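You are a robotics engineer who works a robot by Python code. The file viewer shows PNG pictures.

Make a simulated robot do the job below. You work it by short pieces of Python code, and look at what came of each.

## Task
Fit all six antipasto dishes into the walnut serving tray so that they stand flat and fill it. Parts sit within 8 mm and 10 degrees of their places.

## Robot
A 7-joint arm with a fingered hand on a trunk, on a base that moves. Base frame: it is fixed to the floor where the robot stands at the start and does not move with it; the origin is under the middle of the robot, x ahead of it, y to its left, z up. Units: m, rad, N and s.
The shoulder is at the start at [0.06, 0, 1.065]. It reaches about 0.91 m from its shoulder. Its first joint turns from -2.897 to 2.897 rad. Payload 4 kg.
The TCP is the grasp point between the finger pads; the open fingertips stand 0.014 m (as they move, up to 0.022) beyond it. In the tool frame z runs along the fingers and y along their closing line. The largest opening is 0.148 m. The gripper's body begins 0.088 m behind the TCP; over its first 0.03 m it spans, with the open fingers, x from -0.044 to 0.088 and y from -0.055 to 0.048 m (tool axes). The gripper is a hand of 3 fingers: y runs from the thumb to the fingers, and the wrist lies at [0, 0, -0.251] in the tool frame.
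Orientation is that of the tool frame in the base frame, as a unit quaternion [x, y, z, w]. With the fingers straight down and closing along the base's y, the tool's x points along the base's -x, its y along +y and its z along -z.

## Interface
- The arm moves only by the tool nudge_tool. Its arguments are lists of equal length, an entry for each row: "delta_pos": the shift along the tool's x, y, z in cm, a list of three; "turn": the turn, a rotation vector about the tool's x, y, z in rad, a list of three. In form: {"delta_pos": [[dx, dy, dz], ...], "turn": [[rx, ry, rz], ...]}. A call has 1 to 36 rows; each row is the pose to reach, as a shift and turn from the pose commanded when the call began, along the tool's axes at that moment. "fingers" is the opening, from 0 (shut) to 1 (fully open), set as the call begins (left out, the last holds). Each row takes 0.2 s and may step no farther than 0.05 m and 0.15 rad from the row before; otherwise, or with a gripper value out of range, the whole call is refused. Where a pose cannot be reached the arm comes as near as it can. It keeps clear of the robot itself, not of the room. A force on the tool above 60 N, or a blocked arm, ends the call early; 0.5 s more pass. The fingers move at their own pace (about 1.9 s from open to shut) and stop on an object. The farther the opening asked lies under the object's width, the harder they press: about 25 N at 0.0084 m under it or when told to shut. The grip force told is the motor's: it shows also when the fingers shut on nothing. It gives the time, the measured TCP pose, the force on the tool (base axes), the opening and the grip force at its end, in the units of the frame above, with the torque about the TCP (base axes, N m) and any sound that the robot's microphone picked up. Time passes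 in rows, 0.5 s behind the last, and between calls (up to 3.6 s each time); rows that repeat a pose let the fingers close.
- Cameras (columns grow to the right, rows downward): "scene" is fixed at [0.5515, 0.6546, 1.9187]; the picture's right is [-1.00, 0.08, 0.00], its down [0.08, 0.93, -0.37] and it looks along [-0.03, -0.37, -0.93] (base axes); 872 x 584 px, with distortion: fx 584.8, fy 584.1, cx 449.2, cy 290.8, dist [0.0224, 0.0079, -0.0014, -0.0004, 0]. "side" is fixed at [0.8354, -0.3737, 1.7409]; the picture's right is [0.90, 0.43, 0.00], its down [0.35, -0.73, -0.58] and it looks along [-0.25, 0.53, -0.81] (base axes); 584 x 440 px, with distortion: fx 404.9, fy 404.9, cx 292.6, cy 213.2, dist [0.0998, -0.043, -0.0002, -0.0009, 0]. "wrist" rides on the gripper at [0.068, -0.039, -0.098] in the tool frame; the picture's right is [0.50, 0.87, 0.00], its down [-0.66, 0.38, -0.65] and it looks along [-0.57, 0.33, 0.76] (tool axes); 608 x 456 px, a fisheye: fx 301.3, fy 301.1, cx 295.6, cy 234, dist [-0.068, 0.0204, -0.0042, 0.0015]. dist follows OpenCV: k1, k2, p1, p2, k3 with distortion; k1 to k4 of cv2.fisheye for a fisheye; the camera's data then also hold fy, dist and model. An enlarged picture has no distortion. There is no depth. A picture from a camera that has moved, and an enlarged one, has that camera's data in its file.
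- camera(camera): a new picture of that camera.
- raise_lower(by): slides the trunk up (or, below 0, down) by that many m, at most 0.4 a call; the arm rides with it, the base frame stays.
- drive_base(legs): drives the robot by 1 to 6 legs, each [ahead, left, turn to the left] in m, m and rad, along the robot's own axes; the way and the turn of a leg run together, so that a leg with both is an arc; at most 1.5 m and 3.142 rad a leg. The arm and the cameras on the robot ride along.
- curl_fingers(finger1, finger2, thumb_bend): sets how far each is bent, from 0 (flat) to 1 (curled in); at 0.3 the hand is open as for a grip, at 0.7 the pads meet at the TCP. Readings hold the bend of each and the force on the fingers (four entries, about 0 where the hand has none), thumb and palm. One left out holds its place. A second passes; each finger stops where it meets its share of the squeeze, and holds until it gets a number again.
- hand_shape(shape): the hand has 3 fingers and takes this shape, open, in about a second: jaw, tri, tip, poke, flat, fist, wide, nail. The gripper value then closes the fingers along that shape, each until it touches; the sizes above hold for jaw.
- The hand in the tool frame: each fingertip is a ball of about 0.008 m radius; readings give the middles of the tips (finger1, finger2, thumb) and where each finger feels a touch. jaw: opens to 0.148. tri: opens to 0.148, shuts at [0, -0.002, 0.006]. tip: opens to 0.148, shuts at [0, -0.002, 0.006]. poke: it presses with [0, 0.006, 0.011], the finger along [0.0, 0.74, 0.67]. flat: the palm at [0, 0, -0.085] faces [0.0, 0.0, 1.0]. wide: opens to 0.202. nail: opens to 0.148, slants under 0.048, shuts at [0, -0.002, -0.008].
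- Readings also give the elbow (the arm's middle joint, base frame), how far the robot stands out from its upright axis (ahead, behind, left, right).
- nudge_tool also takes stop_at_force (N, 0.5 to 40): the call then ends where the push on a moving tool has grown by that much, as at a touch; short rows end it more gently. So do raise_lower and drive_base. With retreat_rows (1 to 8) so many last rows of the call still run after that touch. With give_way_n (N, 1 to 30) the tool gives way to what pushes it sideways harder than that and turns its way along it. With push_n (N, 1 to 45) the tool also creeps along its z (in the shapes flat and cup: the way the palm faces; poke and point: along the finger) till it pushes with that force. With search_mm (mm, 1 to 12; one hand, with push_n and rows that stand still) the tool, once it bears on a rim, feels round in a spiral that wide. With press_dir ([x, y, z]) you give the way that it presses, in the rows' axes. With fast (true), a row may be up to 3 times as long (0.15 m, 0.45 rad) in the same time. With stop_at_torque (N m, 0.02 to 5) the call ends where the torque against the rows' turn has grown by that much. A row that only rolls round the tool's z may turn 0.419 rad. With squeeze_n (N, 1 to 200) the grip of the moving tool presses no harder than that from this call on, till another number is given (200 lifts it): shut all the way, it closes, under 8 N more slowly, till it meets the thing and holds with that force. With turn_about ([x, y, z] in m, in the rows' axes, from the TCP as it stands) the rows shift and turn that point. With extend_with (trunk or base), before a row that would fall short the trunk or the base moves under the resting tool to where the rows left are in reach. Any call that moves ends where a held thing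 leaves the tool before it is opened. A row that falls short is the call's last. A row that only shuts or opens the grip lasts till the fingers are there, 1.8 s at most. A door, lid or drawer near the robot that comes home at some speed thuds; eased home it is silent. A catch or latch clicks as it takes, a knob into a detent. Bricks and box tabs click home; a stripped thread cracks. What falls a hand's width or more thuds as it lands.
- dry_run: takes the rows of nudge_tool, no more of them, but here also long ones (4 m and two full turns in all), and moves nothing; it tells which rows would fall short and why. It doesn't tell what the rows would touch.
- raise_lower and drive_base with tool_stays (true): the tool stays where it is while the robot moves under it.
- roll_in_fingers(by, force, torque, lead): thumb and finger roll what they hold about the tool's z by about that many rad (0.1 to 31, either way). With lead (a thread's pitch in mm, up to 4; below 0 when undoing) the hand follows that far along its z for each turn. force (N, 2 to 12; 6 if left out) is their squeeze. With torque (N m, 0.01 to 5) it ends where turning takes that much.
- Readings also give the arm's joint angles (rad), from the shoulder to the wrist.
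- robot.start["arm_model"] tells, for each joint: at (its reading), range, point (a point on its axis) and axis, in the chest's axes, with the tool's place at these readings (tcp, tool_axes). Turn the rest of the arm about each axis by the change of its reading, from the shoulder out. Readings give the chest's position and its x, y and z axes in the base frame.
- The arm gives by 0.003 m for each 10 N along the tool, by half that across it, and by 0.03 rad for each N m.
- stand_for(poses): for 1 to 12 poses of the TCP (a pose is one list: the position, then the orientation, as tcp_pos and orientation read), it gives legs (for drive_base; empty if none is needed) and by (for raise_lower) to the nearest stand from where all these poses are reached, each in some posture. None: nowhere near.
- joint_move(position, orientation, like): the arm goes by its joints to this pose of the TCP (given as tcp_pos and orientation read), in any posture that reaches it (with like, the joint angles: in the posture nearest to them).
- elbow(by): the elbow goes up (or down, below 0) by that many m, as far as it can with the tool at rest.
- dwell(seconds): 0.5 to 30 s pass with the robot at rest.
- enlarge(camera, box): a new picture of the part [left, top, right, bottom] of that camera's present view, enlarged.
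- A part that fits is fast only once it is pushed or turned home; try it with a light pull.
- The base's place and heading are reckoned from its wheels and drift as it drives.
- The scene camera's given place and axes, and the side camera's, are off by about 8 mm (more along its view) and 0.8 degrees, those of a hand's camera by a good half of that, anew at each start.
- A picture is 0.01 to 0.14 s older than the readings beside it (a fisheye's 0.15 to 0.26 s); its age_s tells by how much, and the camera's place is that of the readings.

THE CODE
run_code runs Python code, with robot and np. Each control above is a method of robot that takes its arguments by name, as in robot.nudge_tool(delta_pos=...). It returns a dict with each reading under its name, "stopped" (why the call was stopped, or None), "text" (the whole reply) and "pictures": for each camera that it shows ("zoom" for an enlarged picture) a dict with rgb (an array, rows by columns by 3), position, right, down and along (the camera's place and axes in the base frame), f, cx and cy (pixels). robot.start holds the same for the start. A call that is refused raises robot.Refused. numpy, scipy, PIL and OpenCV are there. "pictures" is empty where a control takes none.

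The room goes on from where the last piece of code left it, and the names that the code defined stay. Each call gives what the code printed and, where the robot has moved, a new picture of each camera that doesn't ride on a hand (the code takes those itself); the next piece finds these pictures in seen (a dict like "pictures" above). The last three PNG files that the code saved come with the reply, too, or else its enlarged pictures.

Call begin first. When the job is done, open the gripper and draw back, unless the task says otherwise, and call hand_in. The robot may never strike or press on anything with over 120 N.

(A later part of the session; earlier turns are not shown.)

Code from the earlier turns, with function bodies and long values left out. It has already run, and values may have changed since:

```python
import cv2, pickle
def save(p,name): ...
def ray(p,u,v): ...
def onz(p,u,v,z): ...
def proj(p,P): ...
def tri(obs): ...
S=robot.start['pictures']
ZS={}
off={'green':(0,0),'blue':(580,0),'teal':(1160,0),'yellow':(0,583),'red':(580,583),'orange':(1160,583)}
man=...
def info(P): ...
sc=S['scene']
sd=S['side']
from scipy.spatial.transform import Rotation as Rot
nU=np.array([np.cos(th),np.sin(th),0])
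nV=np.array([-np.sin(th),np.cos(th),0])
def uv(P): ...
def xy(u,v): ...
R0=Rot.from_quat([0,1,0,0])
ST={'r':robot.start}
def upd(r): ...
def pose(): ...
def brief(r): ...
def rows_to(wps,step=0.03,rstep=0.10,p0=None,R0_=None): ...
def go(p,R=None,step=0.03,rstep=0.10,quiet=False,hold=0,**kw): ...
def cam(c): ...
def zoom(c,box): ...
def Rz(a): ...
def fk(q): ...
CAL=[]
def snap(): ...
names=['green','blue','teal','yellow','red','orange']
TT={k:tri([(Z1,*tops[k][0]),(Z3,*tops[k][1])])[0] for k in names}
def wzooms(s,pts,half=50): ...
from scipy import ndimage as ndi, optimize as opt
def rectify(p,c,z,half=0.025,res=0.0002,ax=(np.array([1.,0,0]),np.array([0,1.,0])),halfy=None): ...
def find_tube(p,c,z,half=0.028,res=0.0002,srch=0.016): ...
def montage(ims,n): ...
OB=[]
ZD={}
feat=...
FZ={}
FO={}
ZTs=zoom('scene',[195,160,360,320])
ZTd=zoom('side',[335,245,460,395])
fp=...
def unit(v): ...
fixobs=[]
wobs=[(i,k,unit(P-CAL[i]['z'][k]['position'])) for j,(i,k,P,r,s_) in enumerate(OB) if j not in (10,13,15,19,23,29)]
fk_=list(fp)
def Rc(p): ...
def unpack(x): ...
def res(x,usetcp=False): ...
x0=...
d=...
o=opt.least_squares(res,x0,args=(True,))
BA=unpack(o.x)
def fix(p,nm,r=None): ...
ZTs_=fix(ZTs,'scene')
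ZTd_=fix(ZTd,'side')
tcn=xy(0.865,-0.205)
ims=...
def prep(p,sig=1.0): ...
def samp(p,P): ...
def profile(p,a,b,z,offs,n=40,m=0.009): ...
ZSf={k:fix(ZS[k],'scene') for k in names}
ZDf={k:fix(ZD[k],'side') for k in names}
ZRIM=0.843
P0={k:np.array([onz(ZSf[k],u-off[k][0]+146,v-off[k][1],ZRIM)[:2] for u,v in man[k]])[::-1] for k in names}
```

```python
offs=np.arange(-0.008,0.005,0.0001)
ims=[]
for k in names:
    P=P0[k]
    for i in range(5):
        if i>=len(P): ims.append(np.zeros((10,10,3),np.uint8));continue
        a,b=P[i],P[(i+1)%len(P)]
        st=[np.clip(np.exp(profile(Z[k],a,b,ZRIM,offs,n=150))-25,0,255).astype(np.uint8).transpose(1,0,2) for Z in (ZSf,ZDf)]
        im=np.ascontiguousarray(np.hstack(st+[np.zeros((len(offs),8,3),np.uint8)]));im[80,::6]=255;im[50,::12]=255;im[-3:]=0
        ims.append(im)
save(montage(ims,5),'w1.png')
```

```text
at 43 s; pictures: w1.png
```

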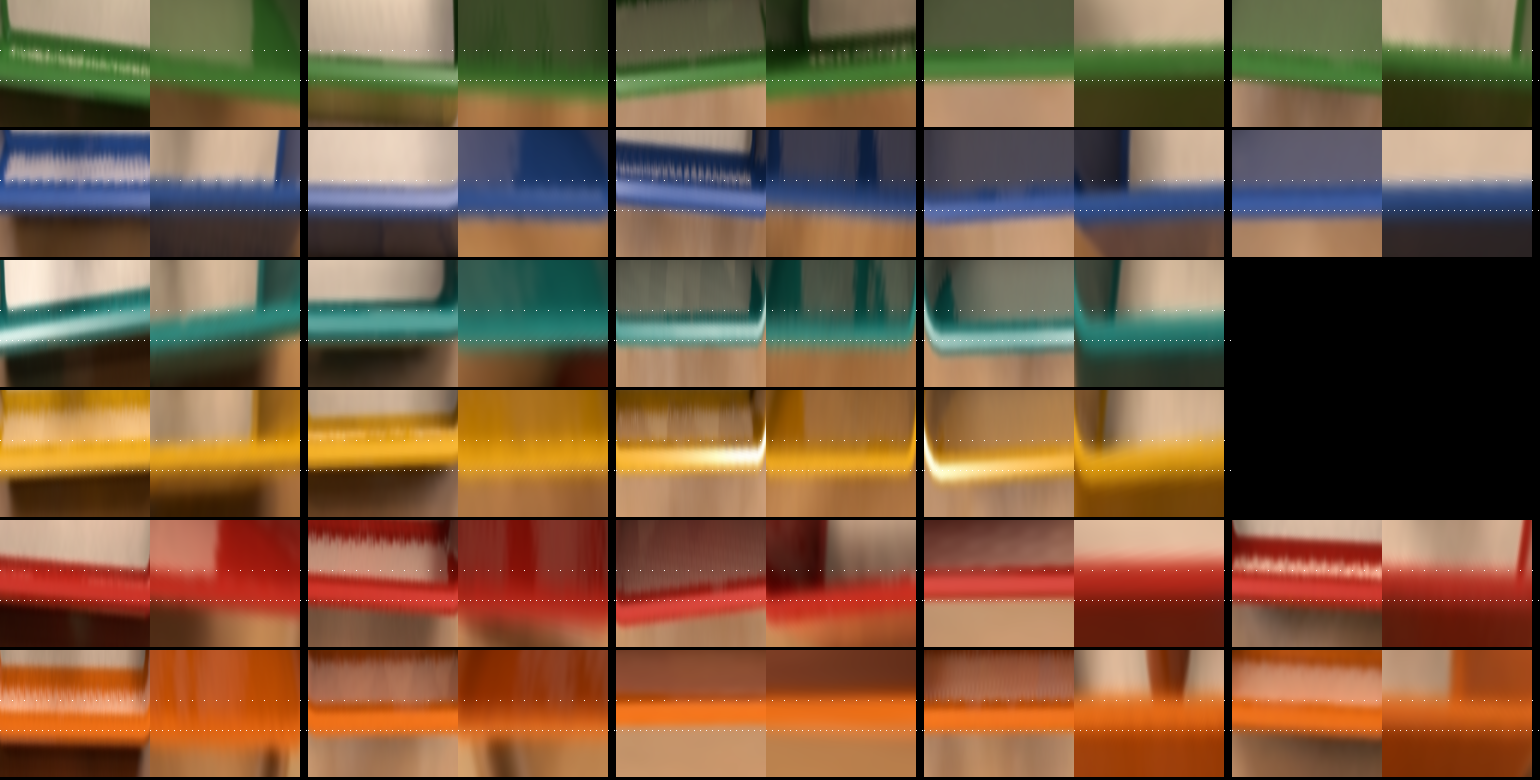

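```python
def chroma(c): # c: log rgb
    return c-c.mean(-1,keepdims=True)*0.6
def fit_edge(ps,a,b,z,rng=0.003):
    offs=np.arange(-0.006,0.006,0.0001);n=40
    L=np.linalg.norm(b-a);t=(b-a)/L;nn=np.array([t[1],-t[0]]);m=min(0.011,L*0.28)
    s=np.linspace(m,L-m,n)/L
    prs=[chroma(profile(p,a,b,z,offs,n,m)) for p in ps]
    G=[(np.roll(pr,-4,1)-np.roll(pr,4,1)) for pr in prs]
    best=(-1,0,0);ar=np.arange(n)
    for d0 in np.arange(-rng,rng,0.0001):
        for d1 in np.arange(-rng,rng,0.0001):
            if abs(d0+d1)/2>0.0014: continue
            idx=np.round((d0+(d1-d0)*s-offs[0])/0.0001).astype(int)
            v=sum(w*np.linalg.norm(g[ar,idx].mean(0)) for w,g in zip((1,0.5),G))
            if v>best[0]: best=(v,d0,d1)
    return a+nn*best[1],b+nn*best[2]
def isect(l1,l2):
    d1=l1[1]-l1[0];d2=l2[1]-l2[0];s=np.linalg.solve(np.c_[d1,-d2],l2[0]-l1[0]);return l1[0]+s[0]*d1
P1={}
for k in names:
    P=P0[k];n=len(P);ls=[fit_edge((ZSf[k],ZDf[k]),P[i],P[(i+1)%n],ZRIM) for i in range(n)]
    P1[k]=np.array([isect(ls[i-1],ls[i]) for i in range(n)]);print(k,*info(P1[k]))
    Q=P1[k];x,y=Q.T;cr=x*np.roll(y,-1)-np.roll(x,-1)*y;c=np.array([((x+np.roll(x,-1))*cr).sum(),((y+np.roll(y,-1))*cr).sum()])/(3*cr.sum());print('  centroid-tube mm',((c-BA['pts'][k][:2])*1000).round(1))
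ims=[]
for k in names:
    P=P1[k]
    for i in range(5):
        if i>=len(P): ims.append(np.zeros((10,10,3),np.uint8));continue
        a,b=P[i],P[(i+1)%len(P)]
        st=[np.clip(np.exp(profile(Z[k],a,b,ZRIM,offs,n=150))-25,0,255).astype(np.uint8).transpose(1,0,2) for Z in (ZSf,ZDf)]
        im=np.ascontiguousarray(np.hstack(st+[np.zeros((len(offs),8,3),np.uint8)]));im[80,::6]=255;im[50,::12]=255;im[-3:]=0
        ims.append(im)
save(montage(ims,5),'w1.png')
```

```text
green [79.  87.8 95.1 40.4 67.1] [108.2 102.9  83.2 122.  123.7] 90.5
  centroid-tube mm [-0.5  0.3]
blue [ 85.4  55.7 123.8  74.3  40.8] [130.2 114.5  90.1  82.9 122.4] 90.8
  centroid-tube mm [-0.5  0.7]
teal [ 98.6  47.6 129.1  81.2] [ 99.8 104.8  90.5  64.9] 70.2
  centroid-tube mm [-0.8  0.9]
yellow [ 93.2  65.9 127.1  84.5] [107.4  96.7  90.1  65.8] 79.4
  centroid-tube mm [-0.9  0.5]
red [ 74.5  99.  101.8  25.5  67.4] [114.   96.9  74.7 129.5 124.9] 86.7
  centroid-tube mm [0.5 1.1]
orange [118.8  78.6  29.5  83.   53.2] [ 89.9  77.7 126.2 130.8 115.5] 82.0
  centroid-tube mm [0.5 0.6]
at 43 s; pictures: w1.png
```

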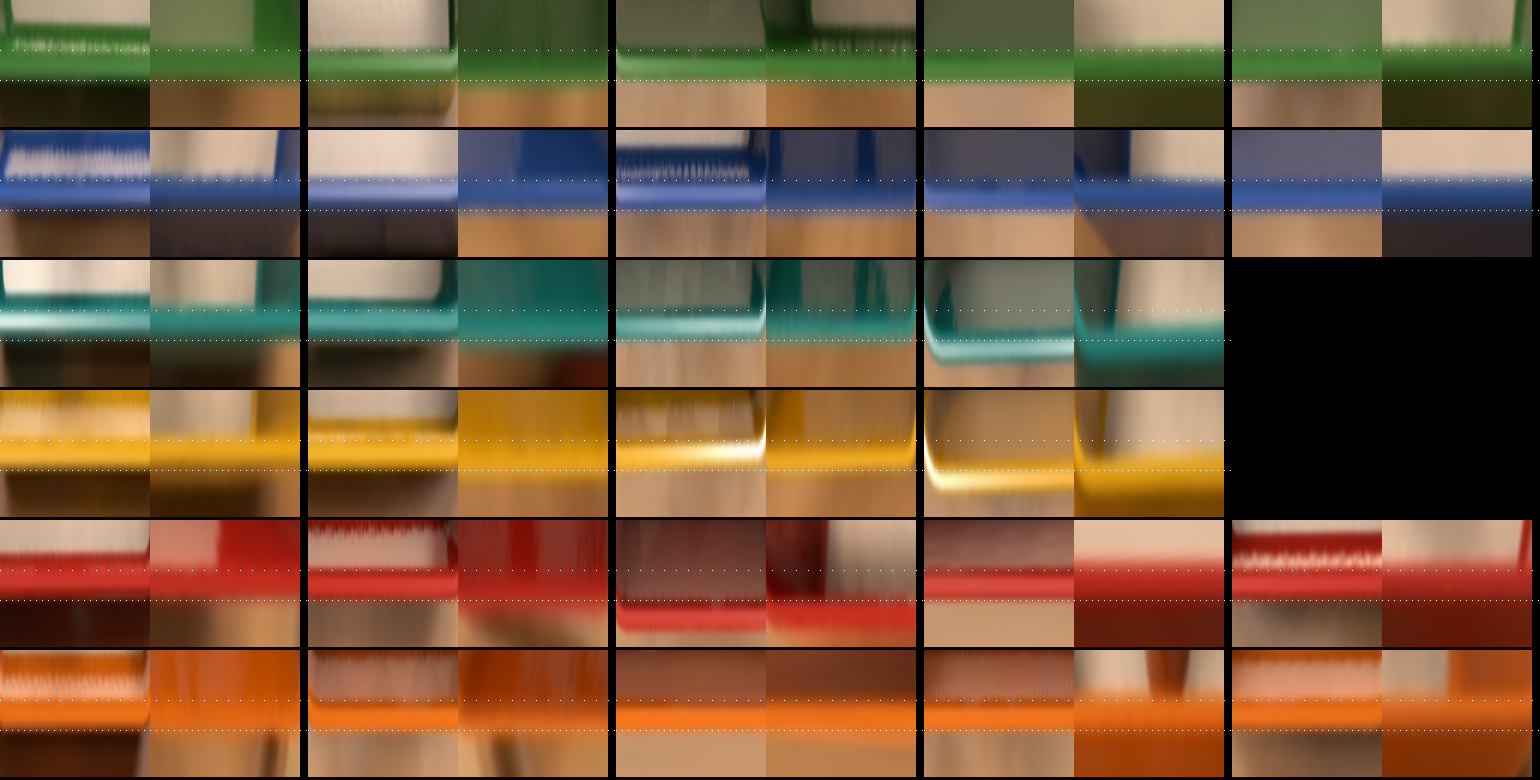

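```python
for k,i,dd in (('teal',3,0.0021),('yellow',3,0.0021),('red',2,0.003)):
    P=P1[k];n=len(P);ls=[(P[j],P[(j+1)%n]) for j in range(n)]
    t=unit(ls[i][1]-ls[i][0]);nn=np.array([t[1],-t[0]])
    ls[i]=fit_edge((ZSf[k],ZDf[k]),ls[i][0]+dd*nn,ls[i][1]+dd*nn,ZRIM,rng=0.001)
    P1[k]=np.array([isect(ls[j-1],ls[j]) for j in range(n)]);print(k,*info(P1[k]))
# dish models: in (u,v) axes about tube centre, at start orientation
M={k:np.array([uv(p-BA['pts'][k][:2]) for p in P1[k]]) for k in names}
def r2(a): a=np.radians(a);return np.array([[np.cos(a),-np.sin(a)],[np.sin(a),np.cos(a)]])
def edge(P,i): return P[i],P[(i+1)%len(P)]
# layout A: CCW sides: +u side (edges heading +v): orange, green, yellow
wall={'orange':[(0,0),(4,3)],'green':[(1,0)],'yellow':[(1,0),(2,1)],'blue':[(1,1),(2,2)],'red':[(1,2)],'teal':[(1,2),(2,3)]}
WN=[np.array([1,0]),np.array([0,1]),np.array([-1,0]),np.array([0,-1])]
pairs=[('orange',1,'green',0),('green',2,'yellow',0),('yellow',3,'blue',0),('blue',3,'red',0),('red',2,'teal',0),('teal',3,'orange',3),('green',3,'blue',4),('red',3,'orange',2),('green',4,'red',4)]
def placed(x): return {k:M[k]@r2(x[3*i+2]).T+x[3*i:3*i+2] for i,k in enumerate(names)}
def lres(x):
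    Q=placed(x);hu,hv,g=x[18:21];r=[]
    for k,ws in wall.items():
        for e,w in ws:
            for p in edge(Q[k],e): r.append(p@WN[w]-(hu,hv)[w%2])
    for a,i,b,j in pairs:
        A=edge(Q[a],i);t=unit(A[1]-A[0]);nn=np.array([t[1],-t[0]])
        for p in edge(Q[b],j): r.append((p-A[0])@nn-g)
    return np.array(r)*1000
ini={'orange':(0.05,-0.09),'green':(0.05,0.02),'yellow':(0.05,0.1),'blue':(-0.05,0.09),'red':(-0.05,-0.02),'teal':(-0.05,-0.1)}
x0l=[]
for k in names:
    e,w=wall[k][0];a,b=edge(M[k],e);t=b-a
    x0l+=[*ini[k],(90+90*w-np.degrees(np.arctan2(t[1],t[0]))+180)%360-180]
ol=opt.least_squares(lres,x0l+[0.095,0.137,0.003]);LAY={k:ol.x[3*i:3*i+3] for i,k in enumerate(names)}
print(ol.fun.round(1));print('half u, half v, gap',ol.x[18:])
for k in names: print(k,LAY[k].round(4))
im=np.full((900,700,3),255,np.uint8)
col=dict(green=(0,150,0),blue=(0,0,200),teal=(0,160,160),yellow=(220,190,0),red=(200,0,0),orange=(255,120,0))
for k,Q in placed(ol.x).items():
    cv2.fillPoly(im,[np.round(Q*[3000,-3000]+[350,450]).astype(np.int32)],col[k]);cv2.circle(im,tuple(np.round(LAY[k][:2]*[3000,-3000]+[350,450]).astype(int).tolist()),28,(0,0,0),2)
save(im,'w1.png')
```

```text
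teal [100.8  47.6 131.9  82.1] [100.  104.8  90.5  64.7] 72.1
yellow [ 95.3  65.9 130.4  85.2] [108.   96.7  90.1  65.1] 81.6
red [ 74.5 102.1 100.   29.5  67.4] [114.   96.9  74.8 129.4 124.9] 89.8
[ 0.1 -0.1 -0.  -0.  -0.2  0.   0.1  0.1 -0.2  0.1  0.1 -0.   0.1  0.
  0.1 -0.1  0.1 -0.3  0.   0.  -0.1  0.3  0.1  0.1  0.  -0.3 -0.  -0.2
 -0.1 -0.1  0.   0.2  0.   0.1 -0.1 -0.   0.   0.1]
half u, half v, gap [0.09315328 0.13739323 0.00080362]
green [ 4.25000e-02  1.98000e-02 -9.50055e+01]
blue [-0.0542  0.0744 50.1314]
teal [-3.1300e-02 -1.0700e-01  1.1009e+02]
yellow [ 3.59000e-02  1.02400e-01 -6.98477e+01]
red [-4.59000e-02 -3.04000e-02  8.01646e+01]
orange [  0.0555  -0.0785 -39.8724]
at 43 s; pictures: w1.png
```

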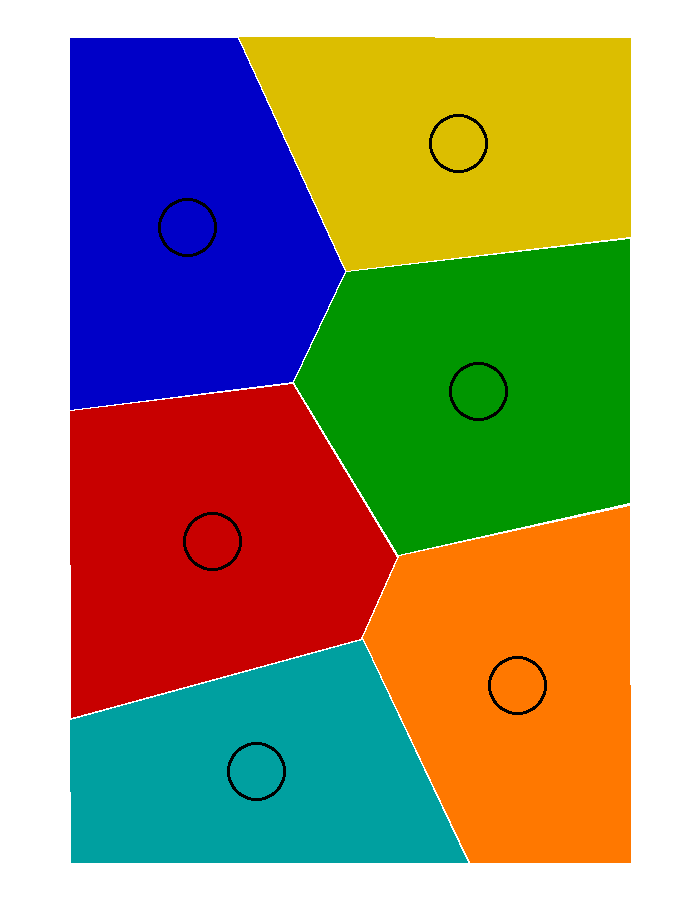

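```python
def XY(u,v): return xy(u,v)
def tray_edges(ps,pd):
    out={}
    L={'s_top_in':(ps,(0.80,-0.0675),(0.93,-0.0665)),'s_bot_out':(ps,(0.785,-0.3605),(0.945,-0.359)),'s_left':(ps,(0.753,-0.09),(0.7552,-0.33)),'s_right':(ps,(0.9665,-0.10),(0.9685,-0.33)),
       'd_top_out':(pd,(0.785,-0.0525),(0.945,-0.051)),'d_bot_in':(pd,(0.79,-0.3445),(0.93,-0.343)),'d_left':(pd,(0.751,-0.10),(0.7535,-0.33)),'d_right':(pd,(0.9665,-0.08),(0.9685,-0.31)),'d_left_in':(pd,(0.765,-0.12),(0.7672,-0.32))}
    for k,(p,a,b) in L.items():
        A,B=fit_edge((p,),xy(*a),xy(*b),0.83,rng=0.002);A=uv(A);B=uv(B);t=B-A
        ang=np.degrees(np.arctan2(t[1],t[0]));ang=(ang+45)%90-45
        i=0 if abs(t[0])>abs(t[1]) else 1
        c=A+t*((0.861,-0.205)[i]-A[i])/t[i]
        print(k,c.round(4),round(ang,2));out[k]=(c,ang)
    return out
TE=tray_edges(ZTs_,ZTd_)
print(uv(ZTs_['position']),ZTs_['position'][2],uv(ZTd_['position']),ZTd_['position'][2])
ims=[]
for p in (ZTs_,ZTd_):
  for c in ((0.765,-0.065),(0.955,-0.065),(0.765,-0.345),(0.955,-0.345)):
    im=rectify(p,xy(*c),0.83,0.03,0.00015,(nU,nV));ims.append((255*(im/255.)**0.55).astype(np.uint8))
save(montage(ims,4),'w1.png')
```

```text
s_top_in [ 0.861  -0.0678] 0.44
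s_bot_out [ 0.861 -0.36 ] 0.47
s_left [ 0.7536 -0.205 ] 0.6
s_right [ 0.9684 -0.205 ] 0.52
d_top_out [ 0.861  -0.0518] 0.54
d_bot_in [ 0.861  -0.3443] 0.53
d_left [ 0.7519 -0.205 ] 0.57
d_right [ 0.9666 -0.205 ] 0.55
d_left_in [ 0.7655 -0.205 ] 0.57
[0.72621234 0.46587973] 1.9411713788291083 [ 0.68368129 -0.60895521] 1.7377579568246986
at 43 s; pictures: w1.png
```

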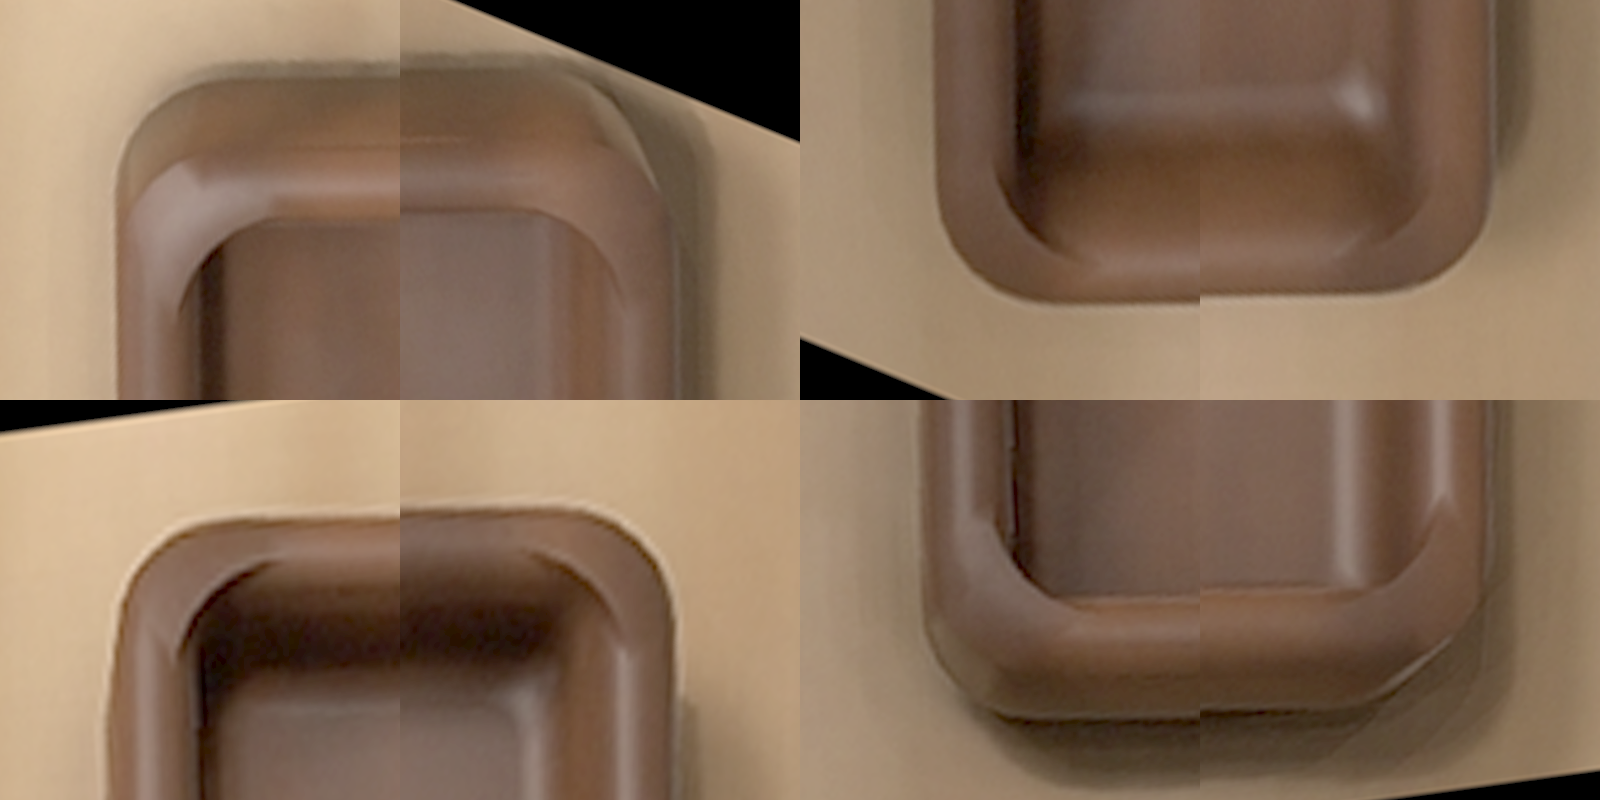

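```python
r=upd(robot.raise_lower(by=0.09));brief(r)
r=upd(robot.drive_base(legs=[[0,0,0.302],[0.11,-0.08,0]]));print(r['text'])
print(uv(r['robot x, y, heading'][:2]),np.degrees(r['robot x, y, heading'][2]))
```

```text
t 44.9 tcp [ 0.3268 -0.0022  1.2293] uv [ 0.3112 -0.0998] F [-0.3, -0.1, 0.2] w 0.1479 q [0.583, -0.323, 0.429, 1.991, 0.136, 1.443, -1.414] stop None
time: 47.7
tcp_pos: [0.4406, 0.0499, 1.2307]
orientation: [0.022, 1.0, 0.001, 0.002]
force: [0.3, -0.2, -0.7]
moment: [-0.01, 0.0, -0.01]
grip_width: 0.1479
gripper_force: 0.0
shape: jaw
bend: [0.3, 0.3, 0.3]
finger forces: [0.0, 0.1, 0.0, 0.1, 0.0, 0.0]
fingertips: [[0.0712, 0.041, 0.0063], [-0.0711, 0.0411, 0.006], [0.0003, -0.0816, 0.0064]]
joint angles: [0.583, -0.323, 0.429, 1.991, 0.136, 1.445, -1.414]
elbow: [0.1143, 0.0102, 1.4853]
trunk travel left (down, up): [-0.59, 0.0]
robot x, y, heading: [0.1249, -0.0421, 0.3]
stands out: [0.417, 0.334, 0.338, 0.298]
chest position: [0.1274, -0.044, 1.154]
chest axes: [[0.9545, 0.2982, 0.0002], [-0.2982, 0.9545, -0.0002], [-0.0003, 0.0001, 1.0]]
[ 0.106595   -0.07752371] 17.188733853924695
at 48 s; pictures: scene, side
```

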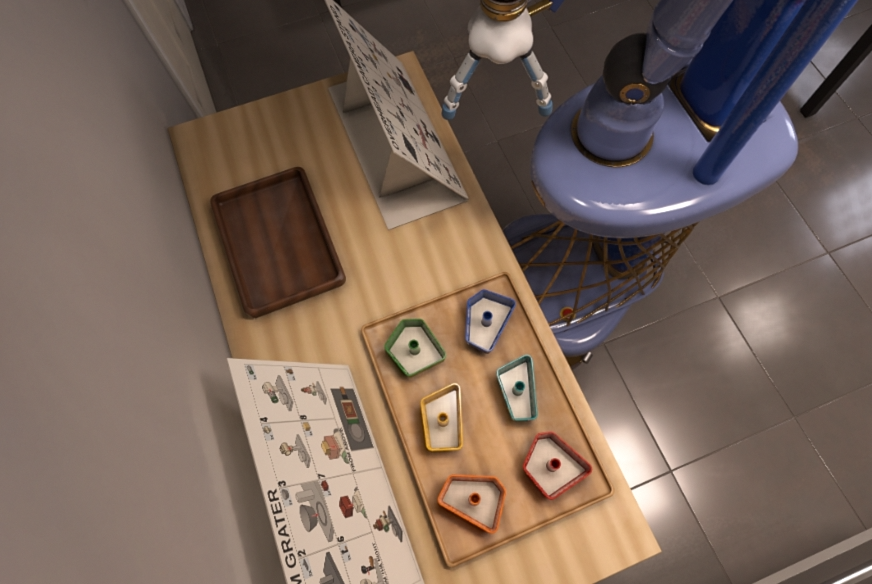

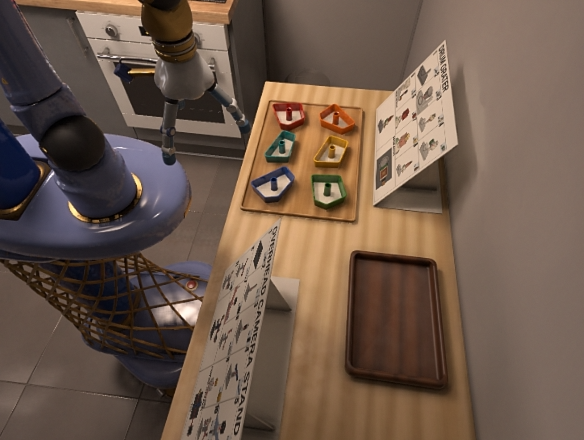

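```python
def W3(u,v,z): return np.r_[xy(u,v),z]
go(W3(0.44,0.15,1.18),Rz(-40)*R0);go(W3(0.375,0.27,1.04),Rz(-102.6)*R0)
s=snap();g1=fix(s['p'],'wrist');save(s['p'],'w1.png')
u_,v_=proj(g1,W3(0.39,-0.08,0.2))[0]
gz=fix(zoom('wrist',[u_-70,v_-70,u_+70,v_+70]),'wrist');save(gz,'w2.png');print(uv(gz['position']))
```

```text
t 50.2 tcp [0.3741 0.2761 1.1806] uv [0.4395 0.1516] F [-0.3, -1.5, -0.4] w 0.1479 q [0.745, -0.014, 1.445, 1.871, 0.012, 1.271, 0.122] stop None
t 53.0 tcp [0.2769 0.3697 1.0385] uv [0.3748 0.27  ] F [-0.3, 0.1, 0.3] w 0.1479 q [-0.305, 0.433, 0.894, 1.957, -0.408, 0.948, 1.922] stop None
[0.37523355 0.34689559]
at 54 s; pictures: scene, side, w1.png, w2.png
```

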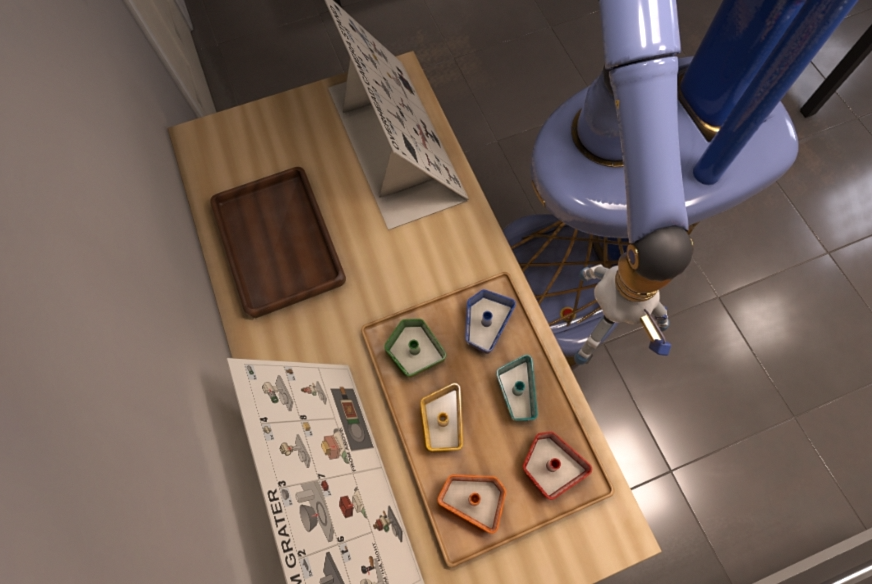

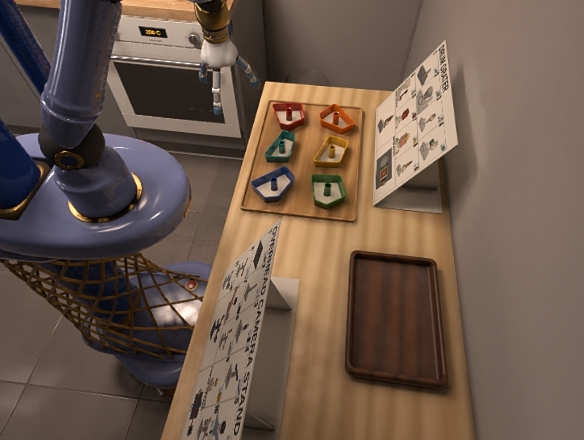

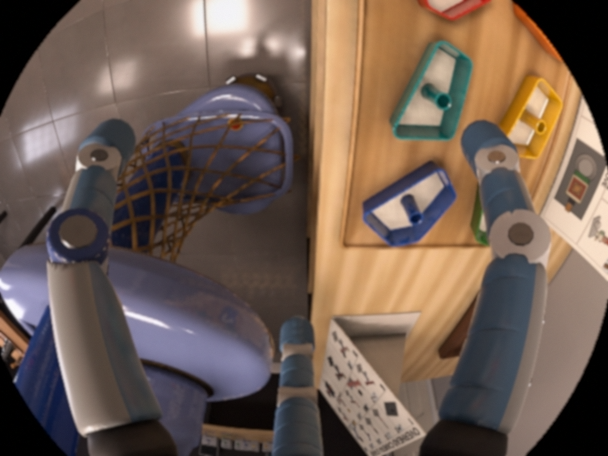

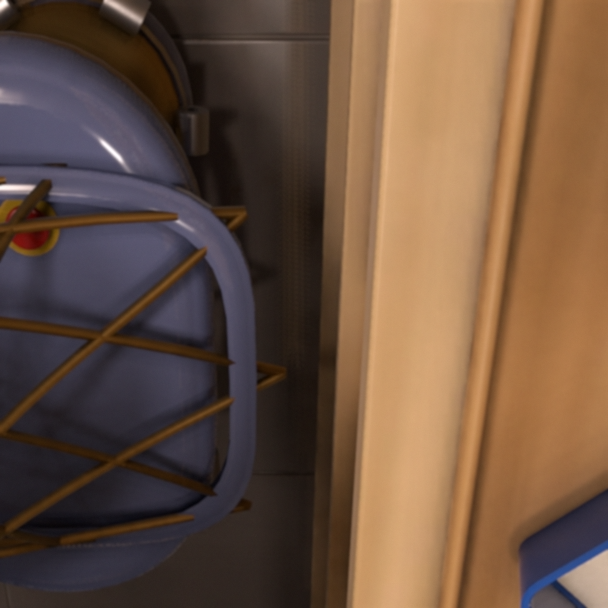

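```python
print('cage tip',[uv(onz(gz,287,374,z)).round(3) for z in (0.22,0.26,0.3)])
print('cage ring',[uv(onz(gz,257,374,z)).round(3) for z in (0.22,0.26,0.3)])
print('wheel',[uv(onz(gz,209,130,z)).round(3) for z in (0.05,0.1)])
print('low shelf',[uv(onz(gz,319,374,z)).round(3) for z in (0.05,0.1)])
print('mid shelf',[uv(onz(gz,335,374,z)).round(3) for z in (0.38,0.41)])
print('top',[uv(onz(gz,360,374,z)).round(3) for z in (0.77,0.79)])
print('teal',uv(onz(g1,444,102,0.8555)),'blue',uv(onz(g1,416,217,0.8555)))
```

```text
cage tip [array([ 0.382, -0.103]), array([ 0.381, -0.083]), array([ 0.381, -0.064])]
cage ring [array([ 0.355, -0.103]), array([ 0.356, -0.084]), array([ 0.357, -0.064])]
wheel [array([0.31 , 0.053]), array([0.313, 0.066])]
low shelf [array([ 0.416, -0.187]), array([ 0.414, -0.162])]
mid shelf [array([ 0.415, -0.024]), array([ 0.414, -0.01 ])]
top [array([0.403, 0.168]), array([0.402, 0.178])]
teal [0.52194206 0.28427134] blue [0.51969863 0.13547841]
at 54 s; pictures: none, as the robot has not moved
```

```python
r=upd(robot.drive_base(legs=[[0.03,0,0.002]]));brief(r);print(r['robot x, y, heading'],uv(r['chest position']))
go(W3(0.50,0.22,1.0),Rz(-40)*R0)
for f in (0.3,0.2,0.13):
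    r=go(pose()[0],None,fingers=f,hold=5,quiet=True);print(f,r['grip_width'],r['bend'],r['fingertips'])
p=pose()[0]
u_,v_=proj(fix(sd,'side'),p+[0,0,0.04])[0];hz=fix(zoom('side',[u_-48,v_-40,u_+48,v_+32]),'side');save(hz,'w1.png')
save(cam('wrist'),'w2.png')
save(zoom('wrist',[200,110,400,310]),'w3.png')
```

```text
t 55.2 tcp [0.3047 0.3788 1.0381] uv [0.404  0.2703] F [0.3, -0.3, -0.1] w 0.1479 q [-0.305, 0.433, 0.892, 1.957, -0.408, 0.948, 1.923] stop None
[0.1562, -0.0364, 0.301] [ 0.13862858 -0.07896921]
t 58.3 tcp [0.4117 0.3607 0.9999] uv [0.5007 0.2211] F [-0.6, 0.3, 0.7] w 0.1479 q [0.005, 0.658, 1.037, 1.918, -0.684, 0.977, 0.782] stop None
0.3 0.0432 [0.58, 0.58, 0.58] [[0.0259, 0.0149, 0.0062], [-0.0261, 0.0151, 0.0062], [0.0001, -0.0294, 0.0057]]
0.2 0.0315 [0.62, 0.62, 0.61] [[0.0203, 0.0109, 0.0055], [-0.0203, 0.0109, 0.0062], [0.0002, -0.0237, 0.0052]]
0.13 0.0193 [0.65, 0.65, 0.65] [[0.0149, 0.009, 0.0055], [-0.0156, 0.0093, 0.0064], [0.0, -0.0173, 0.0057]]
at 65 s; pictures: scene, side, w1.png, w2.png, w3.png
```

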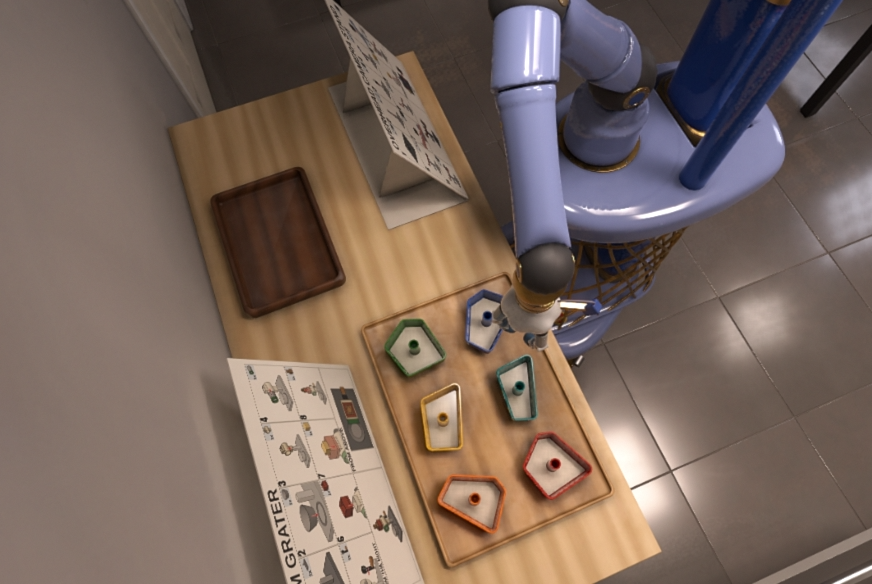

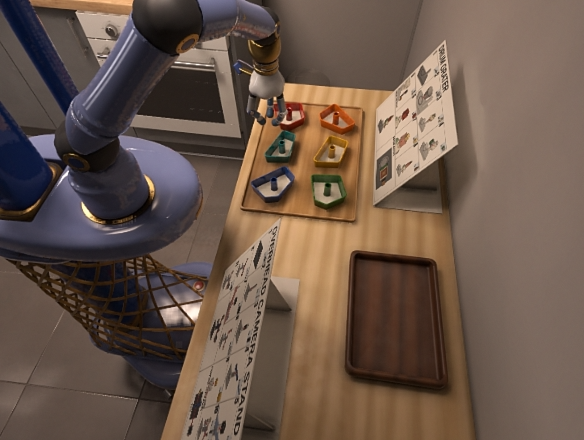

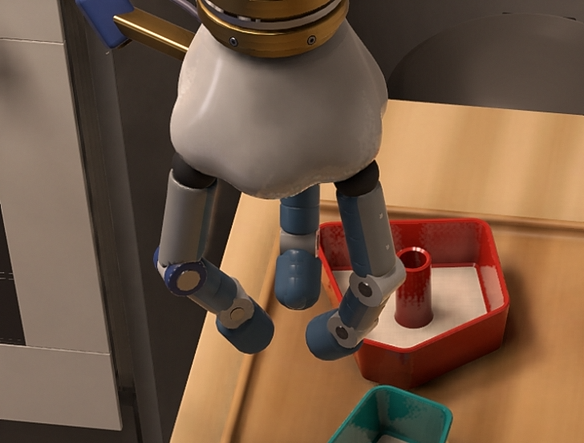

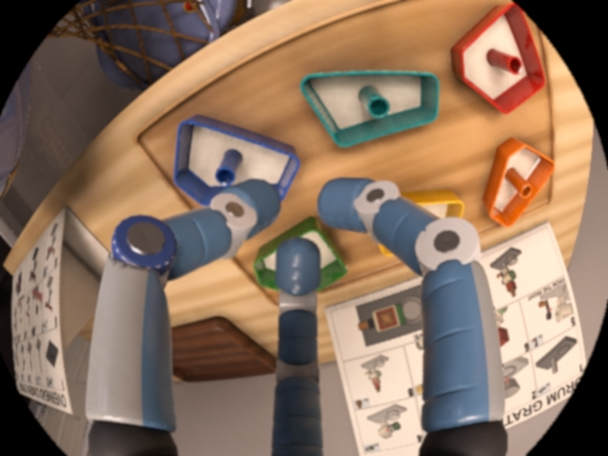

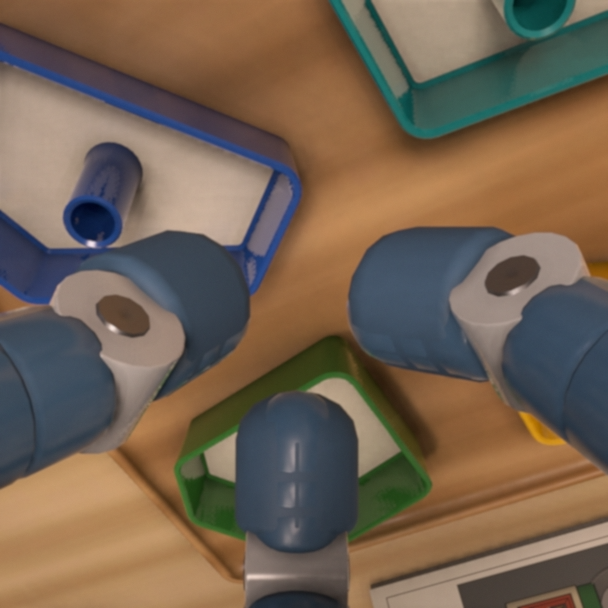

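```python
ZT=BA['zt'];DR=ZRIM-ZT
# dish frame: origin tube top centre, axes = world axes at start
MW={k:P1[k]-BA['pts'][k][:2] for k in names}
def model_pts(k,seg=0.011,ns=5):
    P=MW[k];n=len(P);A=info(P)[1];C=[];N=[]
    for i in range(n):
        a,b=edge(P,i);L=np.linalg.norm(b-a);t=(b-a)/L;nn=np.array([t[1],-t[0]])
        m0=0.008/np.tan(np.radians(A[i])/2);m1=0.008/np.tan(np.radians(A[(i+1)%n])/2)
        m=max(1,int(round((L-m0-m1)/seg)));s=np.linspace(m0,L-m1,m*ns).reshape(m,ns)
        C.append(a+s[...,None]*t);N.append(np.broadcast_to(nn,(m,ns,2)))
    C=np.concatenate(C);N=np.concatenate(N)
    return np.concatenate([C,np.full(C.shape[:2]+(1,),DR)],-1),np.concatenate([N,np.zeros(N.shape[:2]+(1,))],-1)
MP={k:model_pts(k) for k in names}
aa=np.linspace(0,2*np.pi,40,endpoint=False).reshape(8,5);TN=np.stack([np.cos(aa),np.sin(aa),0*aa],-1)
def blur(p,mm,P):
    dist=np.linalg.norm(P-p['position']);sig=max(0.7,mm*0.001*p['f']/dist)
    f=cv2.GaussianBlur(np.log(p['rgb'].astype(np.float32)+25),(0,0),sig);return f-0.6*f.mean(-1,keepdims=True)
def track(k,views,P,R,sp=(0.003,)*3,sr=(0.08,0.08,0.06),iters=(14,14),pop=160,seed=0):
    rng=np.random.default_rng(seed);C,N=MP[k]
    mu=np.zeros(6);sd0=np.r_[sp,sr]+1e-6;cov=np.diag(sd0**2)
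    for lev,(mm,dl) in enumerate(((0.8,0.001),(0.25,0.0004))):
        B=[blur(p,mm,P) for p in views]
        Ein=np.concatenate([C-dl*N,C-(0.0028+dl)*N,TN*(0.0097-dl),TN*(0.0073-dl)]);Eo=np.concatenate([C+dl*N,C-(0.0028-dl)*N,TN*(0.0097+dl),TN*(0.0073+dl)])
        E=np.stack([Ein,Eo]);sh=E.shape;E=E.reshape(-1,3)
        def score(X):
            Rm=(Rot.from_rotvec(X[:,3:])*R).as_matrix();Q=np.einsum('nij,mj->nmi',Rm,E)+(P+X[:,:3])[:,None]
            s=0
            for p,f in zip(views,B):
                m=proj(p,Q.reshape(-1,3)).astype(np.float32).reshape(len(X),-1,2)
                I=cv2.remap(f,m[...,0].copy(),m[...,1].copy(),cv2.INTER_LINEAR,borderMode=cv2.BORDER_REPLICATE).reshape((len(X),)+sh[:3]+(3,))
                g=np.linalg.norm((I[:,1]-I[:,0]).mean(2),axis=-1)
                s=s+np.sqrt(np.minimum(g,0.5)).mean(1)
            return s/len(views)-0.0015*((X/sd0)**2).sum(1)
        if lev==1: cov=cov+np.diag((np.minimum(sd0,np.r_[[0.0005]*3,[0.008]*3]))**2)
        for it in range(iters[lev]):
            X=rng.multivariate_normal(mu,cov,pop*(4 if lev==0 and it<2 else 1));s=score(X);El=X[np.argsort(-s)[:pop//7]]
            D=El-mu;cov=0.4*cov+0.6*D.T@D/len(El);mu=El.mean(0)
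    return P+mu[:3],Rot.from_rotvec(mu[3:])*R,score(mu[None])[0]
def outline(k,P,R,dz=0,inset=0):
    C,N=MP[k];return R.apply((C-inset*N).reshape(-1,3)+[0,0,dz])+P
def overlay(p,items,crop=None):
    im=p['rgb'].copy()
    for Q,c in items:
        for x,y in proj(p,Q):
            if 0<=x<im.shape[1] and 0<=y<im.shape[0]: cv2.circle(im,(int(round(x*4)),int(round(y*4))),4,c,-1,cv2.LINE_AA,2)
    return im
def ring(P,R): return R.apply(TN.reshape(-1,3)[::2]*0.0097)+P
def fview(nm,P,mult=1):
    base=fix(S[nm],nm);u,v=proj(base,P)[0];hw,hh=((72,48) if nm=='scene' else (56,42));hw*=mult;hh*=mult
    H,Wd=base['rgb'].shape[:2];u=np.clip(u,hw,Wd-hw);v=np.clip(v,hh,H-hh)
    return fix(zoom(nm,[u-hw,v-hh,u+hw,v+hh]),nm)
def wview(P,half=110):
    q=dict(S['wrist']);p0,Rt=pose()
    Rs=Rot.from_quat(robot.start['orientation'])
    for a in ('right','down','along'): q[a]=(Rt*Rs.inv()).apply(q[a])
    u,v=proj(fix(q,'wrist'),P)[0];u=np.clip(u,half,608-half);v=np.clip(v,half,456-half)
    return fix(zoom('wrist',[u-half,v-half,u+half,v+half]),'wrist')
def desc(P,R):
    z=R.apply([0,0,1]);x=R.apply([1,0,0])
    return f"uv {uv(P).round(4)} z {P[2]:.4f} yaw {np.degrees(np.arctan2(x[1],x[0])):.2f} lean(u,v) {np.degrees(uv(z)).round(1)}"
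I3=Rot.identity()
import time;t0=time.time()
for k in ('blue','yellow'):
    P,R,s_=track(k,[ZSf[k],ZDf[k]],BA['pts'][k]+[0.002,-0.002,0.001],Rot.from_rotvec([0.05,-0.04,0.04]));print(k,desc(P,R),round(s_,3),time.time()-t0)
upd(robot.dwell(seconds=0.5))
ims=[]
for k in ('teal','blue','red','orange'):
    z=wview(BA['pts'][k],50);P,r_,s_,v=find_tube(z,BA['pts'][k],ZT);print(k,((P-BA['pts'][k])*1000).round(1),round(s_,2));ims.append(v)
save(montage(ims,4),'w1.png')
```

```text
blue uv [0.5196 0.1346] z 0.8551 yaw 0.11 lean(u,v) [-0.   0.1] 0.565 1.4908692836761475
yellow uv [0.6753 0.2857] z 0.8552 yaw 0.31 lean(u,v) [-0.4  0.4] 0.54 2.7026796340942383
teal [2. 0. 0.] 0.56
blue [ 1.8 -0.3  0. ] 0.57
red [ 1.9 -0.   0. ] 0.51
orange [2.2 0.1 0. ] 0.47
at 66 s; pictures: scene, side, w1.png
```

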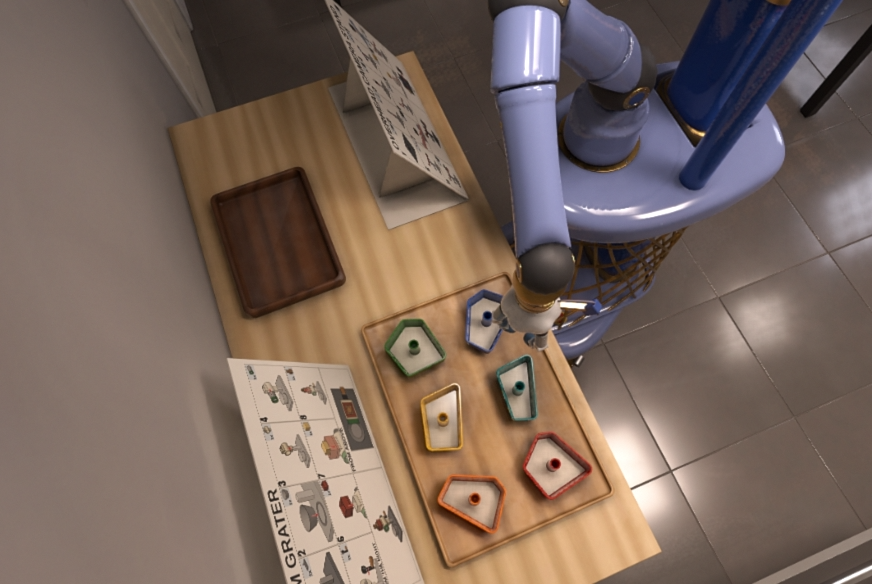

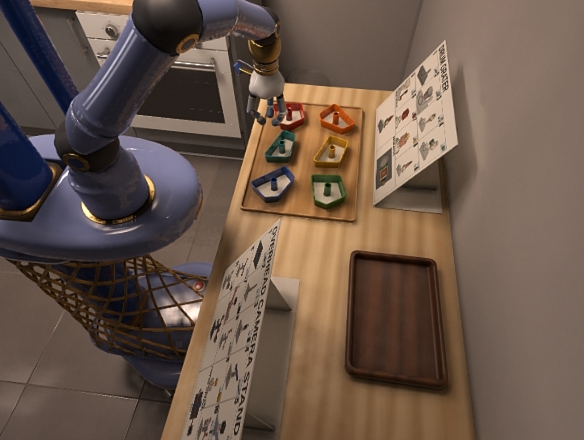

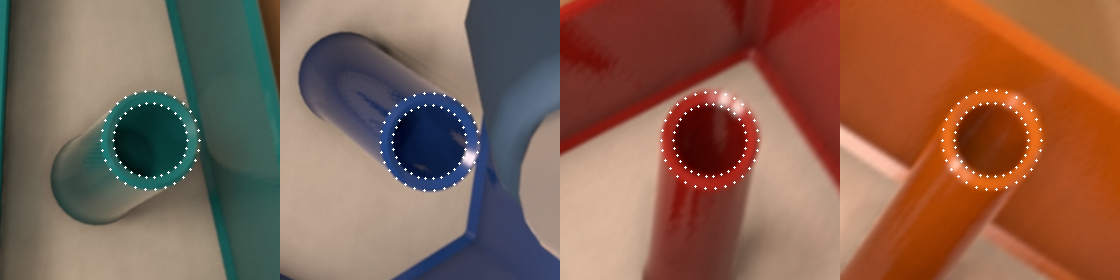

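```python
TRAY=dict(c=np.array([0.8603,-0.2057]),a=0.53)
ZPL=ZT  # tube top when seated (to be checked)
def target(k,grow=1.0):
    o=r2(TRAY['a'])@(LAY[k][:2]*grow)+TRAY['c'];return W3(o[0],o[1],ZPL),LAY[k][2]+TRAY['a']
def shoulder():
    r=ST['r'];return np.array(r['chest position'])+0.06*np.array(r['chest axes'])[0]
FD=np.array([[np.cos(a),np.sin(a),0] for a in np.radians([30,150,270])])
def rim_pts(k):
    P=MW[k];o=[]
    for i in range(len(P)):
        a,b=edge(P,i);t=unit(b-a);nn=np.array([t[1],-t[0]]);o.append(a+np.linspace(0.03,0.97,40)[:,None]*(b-a)-0.0028*nn)
    o=np.concatenate(o);return np.c_[o,np.full(len(o),DR)]
RP={k:rim_pts(k) for k in names}
def clearance(k,Rh,d,rad):
    # Rh hand orientation in dish frame; grasp centre d below tube top
    c=np.array([0,0,-d]);m=1
    for f in FD:
        a=c+Rh.apply(f*rad);t=Rh.apply(unit(f*0.74+np.array([0,0,-0.67])))
        s=np.clip((RP[k]-a)@t,0,0.06);m=min(m,np.linalg.norm(RP[k]-a-s[:,None]*t,axis=1).min())
    return m-0.009
def hand(alpha,az,psi): # lean of the wrist toward azimuth az (world deg), yaw psi
    return Rot.from_rotvec(np.radians(alpha)*np.array([-np.sin(np.radians(az)),np.cos(np.radians(az)),0]))*Rz(psi)*R0
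def q7est(sh,P,psi):
    az=np.degrees(np.arctan2(P[1]-sh[1],P[0]-sh[0]));return (-90+az-psi+180)%360-180
def plan(k,shp,shq,lim=0.645,top=0.003,show=4,P0_=None):
    Pp=BA['pts'][k] if P0_ is None else P0_;Pt,dy=target(k);out=[]
    for alpha in range(0,30):
        for az in (range(0,360,5) if alpha else [0]):
            w=hand(alpha,az,0).apply([0,0,-0.257])
            d1=np.linalg.norm(Pp+w-[0,0,0.007]-shp);d2=np.linalg.norm(Pt+Rz(dy).apply(w)-[0,0,0.007]-shq)
            if max(d1,d2)>lim: continue
            for psi in range(-180,180,5):
                a=q7est(shp,Pp,psi);b=a-dy+np.degrees(np.arctan2(Pt[1]-shq[1],Pt[0]-shq[0])-np.arctan2(Pp[1]-shp[1],Pp[0]-shp[0]))
                if max(abs(a),abs(b))>125: continue
                Rh=hand(alpha,az,psi);hs=Rh.apply(FD)[:,2]*0.0182;d=max(hs.max()+top,0.006)
                out.append((round(clearance(k,Rh,d,0.0215)*1000,1),alpha,az,psi,round(d,4),round(d1,3),round(d2,3),round(a),round(b)))
        if out and alpha>=min(o[1] for o in out)+(1 if min(o[1] for o in out) else 0): break
    out.sort(key=lambda o:-o[0]);print(k,'dyaw',round(dy,1))
    for o in out[:show]: print('   clr,alpha,az,psi,d,reach1,reach2,q7a,q7b',[float(x) for x in o])
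    return out
sh1=shoulder();print(uv(sh1),sh1[2]);sh2=sh1-0.19*nV
PL={}
for k,a,b in (('yellow',sh1,sh1),('green',sh1,sh1),('blue',sh1,sh1),('red',sh1,sh1),('orange',sh1,sh2),('teal',sh2,sh2)): PL[k]=plan(k,a,b)
```

```text
[ 0.19852877 -0.08061722] 1.152994
yellow dyaw -69.3
   clr,alpha,az,psi,d,reach1,reach2,q7a,q7b [8.0, 14.0, 240.0, -15.0, 0.0061, 0.542, 0.644, -20.0, 10.0]
   clr,alpha,az,psi,d,reach1,reach2,q7a,q7b [7.8, 14.0, 245.0, -15.0, 0.006, 0.543, 0.641, -20.0, 10.0]
   clr,alpha,az,psi,d,reach1,reach2,q7a,q7b [7.8, 14.0, 255.0, -130.0, 0.006, 0.546, 0.638, 95.0, 125.0]
   clr,alpha,az,psi,d,reach1,reach2,q7a,q7b [7.8, 14.0, 255.0, -10.0, 0.006, 0.546, 0.638, -25.0, 5.0]
green dyaw -94.5
   clr,alpha,az,psi,d,reach1,reach2,q7a,q7b [7.9, 17.0, 300.0, -20.0, 0.0082, 0.516, 0.643, -28.0, 33.0]
   clr,alpha,az,psi,d,reach1,reach2,q7a,q7b [7.3, 16.0, 290.0, -20.0, 0.0077, 0.504, 0.644, -28.0, 33.0]
   clr,alpha,az,psi,d,reach1,reach2,q7a,q7b [7.2, 17.0, 295.0, -20.0, 0.0081, 0.51, 0.641, -28.0, 33.0]
   clr,alpha,az,psi,d,reach1,reach2,q7a,q7b [7.1, 16.0, 275.0, -100.0, 0.0065, 0.487, 0.644, 52.0, 113.0]
blue dyaw 50.7
   clr,alpha,az,psi,d,reach1,reach2,q7a,q7b [11.1, 0.0, 0.0, -75.0, 0.006, 0.39, 0.611, 36.0, -53.0]
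   clr,alpha,az,psi,d,reach1,reach2,q7a,q7b [10.8, 0.0, 0.0, -80.0, 0.006, 0.39, 0.611, 41.0, -48.0]
   clr,alpha,az,psi,d,reach1,reach2,q7a,q7b [10.0, 0.0, 0.0, -70.0, 0.006, 0.39, 0.611, 31.0, -58.0]
   clr,alpha,az,psi,d,reach1,reach2,q7a,q7b [9.6, 0.0, 0.0, -85.0, 0.006, 0.39, 0.611, 46.0, -43.0]
red dyaw 80.7
   clr,alpha,az,psi,d,reach1,reach2,q7a,q7b [14.3, 0.0, 0.0, -90.0, 0.006, 0.612, 0.637, 76.0, -77.0]
   clr,alpha,az,psi,d,reach1,reach2,q7a,q7b [13.6, 0.0, 0.0, -95.0, 0.006, 0.612, 0.637, 81.0, -72.0]
   clr,alpha,az,psi,d,reach1,reach2,q7a,q7b [13.4, 0.0, 0.0, -85.0, 0.006, 0.612, 0.637, 71.0, -82.0]
   clr,alpha,az,psi,d,reach1,reach2,q7a,q7b [12.9, 0.0, 0.0, -100.0, 0.006, 0.612, 0.637, 86.0, -67.0]
orange dyaw -39.3
   clr,alpha,az,psi,d,reach1,reach2,q7a,q7b [6.5, 18.0, 250.0, -75.0, 0.0086, 0.628, 0.644, 50.0, 41.0]
   clr,alpha,az,psi,d,reach1,reach2,q7a,q7b [6.5, 18.0, 250.0, 45.0, 0.0086, 0.628, 0.644, -70.0, -79.0]
   clr,alpha,az,psi,d,reach1,reach2,q7a,q7b [6.2, 18.0, 240.0, -80.0, 0.0085, 0.628, 0.642, 55.0, 46.0]
   clr,alpha,az,psi,d,reach1,reach2,q7a,q7b [6.2, 18.0, 240.0, 40.0, 0.0085, 0.628, 0.642, -65.0, -74.0]
teal dyaw 110.6
   clr,alpha,az,psi,d,reach1,reach2,q7a,q7b [1.8, 0.0, 0.0, -125.0, 0.006, 0.645, 0.635, 112.0, -62.0]
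   clr,alpha,az,psi,d,reach1,reach2,q7a,q7b [1.6, 0.0, 0.0, -65.0, 0.006, 0.645, 0.635, 52.0, -122.0]
   clr,alpha,az,psi,d,reach1,reach2,q7a,q7b [1.5, 0.0, 0.0, -130.0, 0.006, 0.645, 0.635, 117.0, -57.0]
   clr,alpha,az,psi,d,reach1,reach2,q7a,q7b [1.5, 0.0, 0.0, -120.0, 0.006, 0.645, 0.635, 107.0, -67.0]
at 66 s; pictures: none, as the robot has not moved
```

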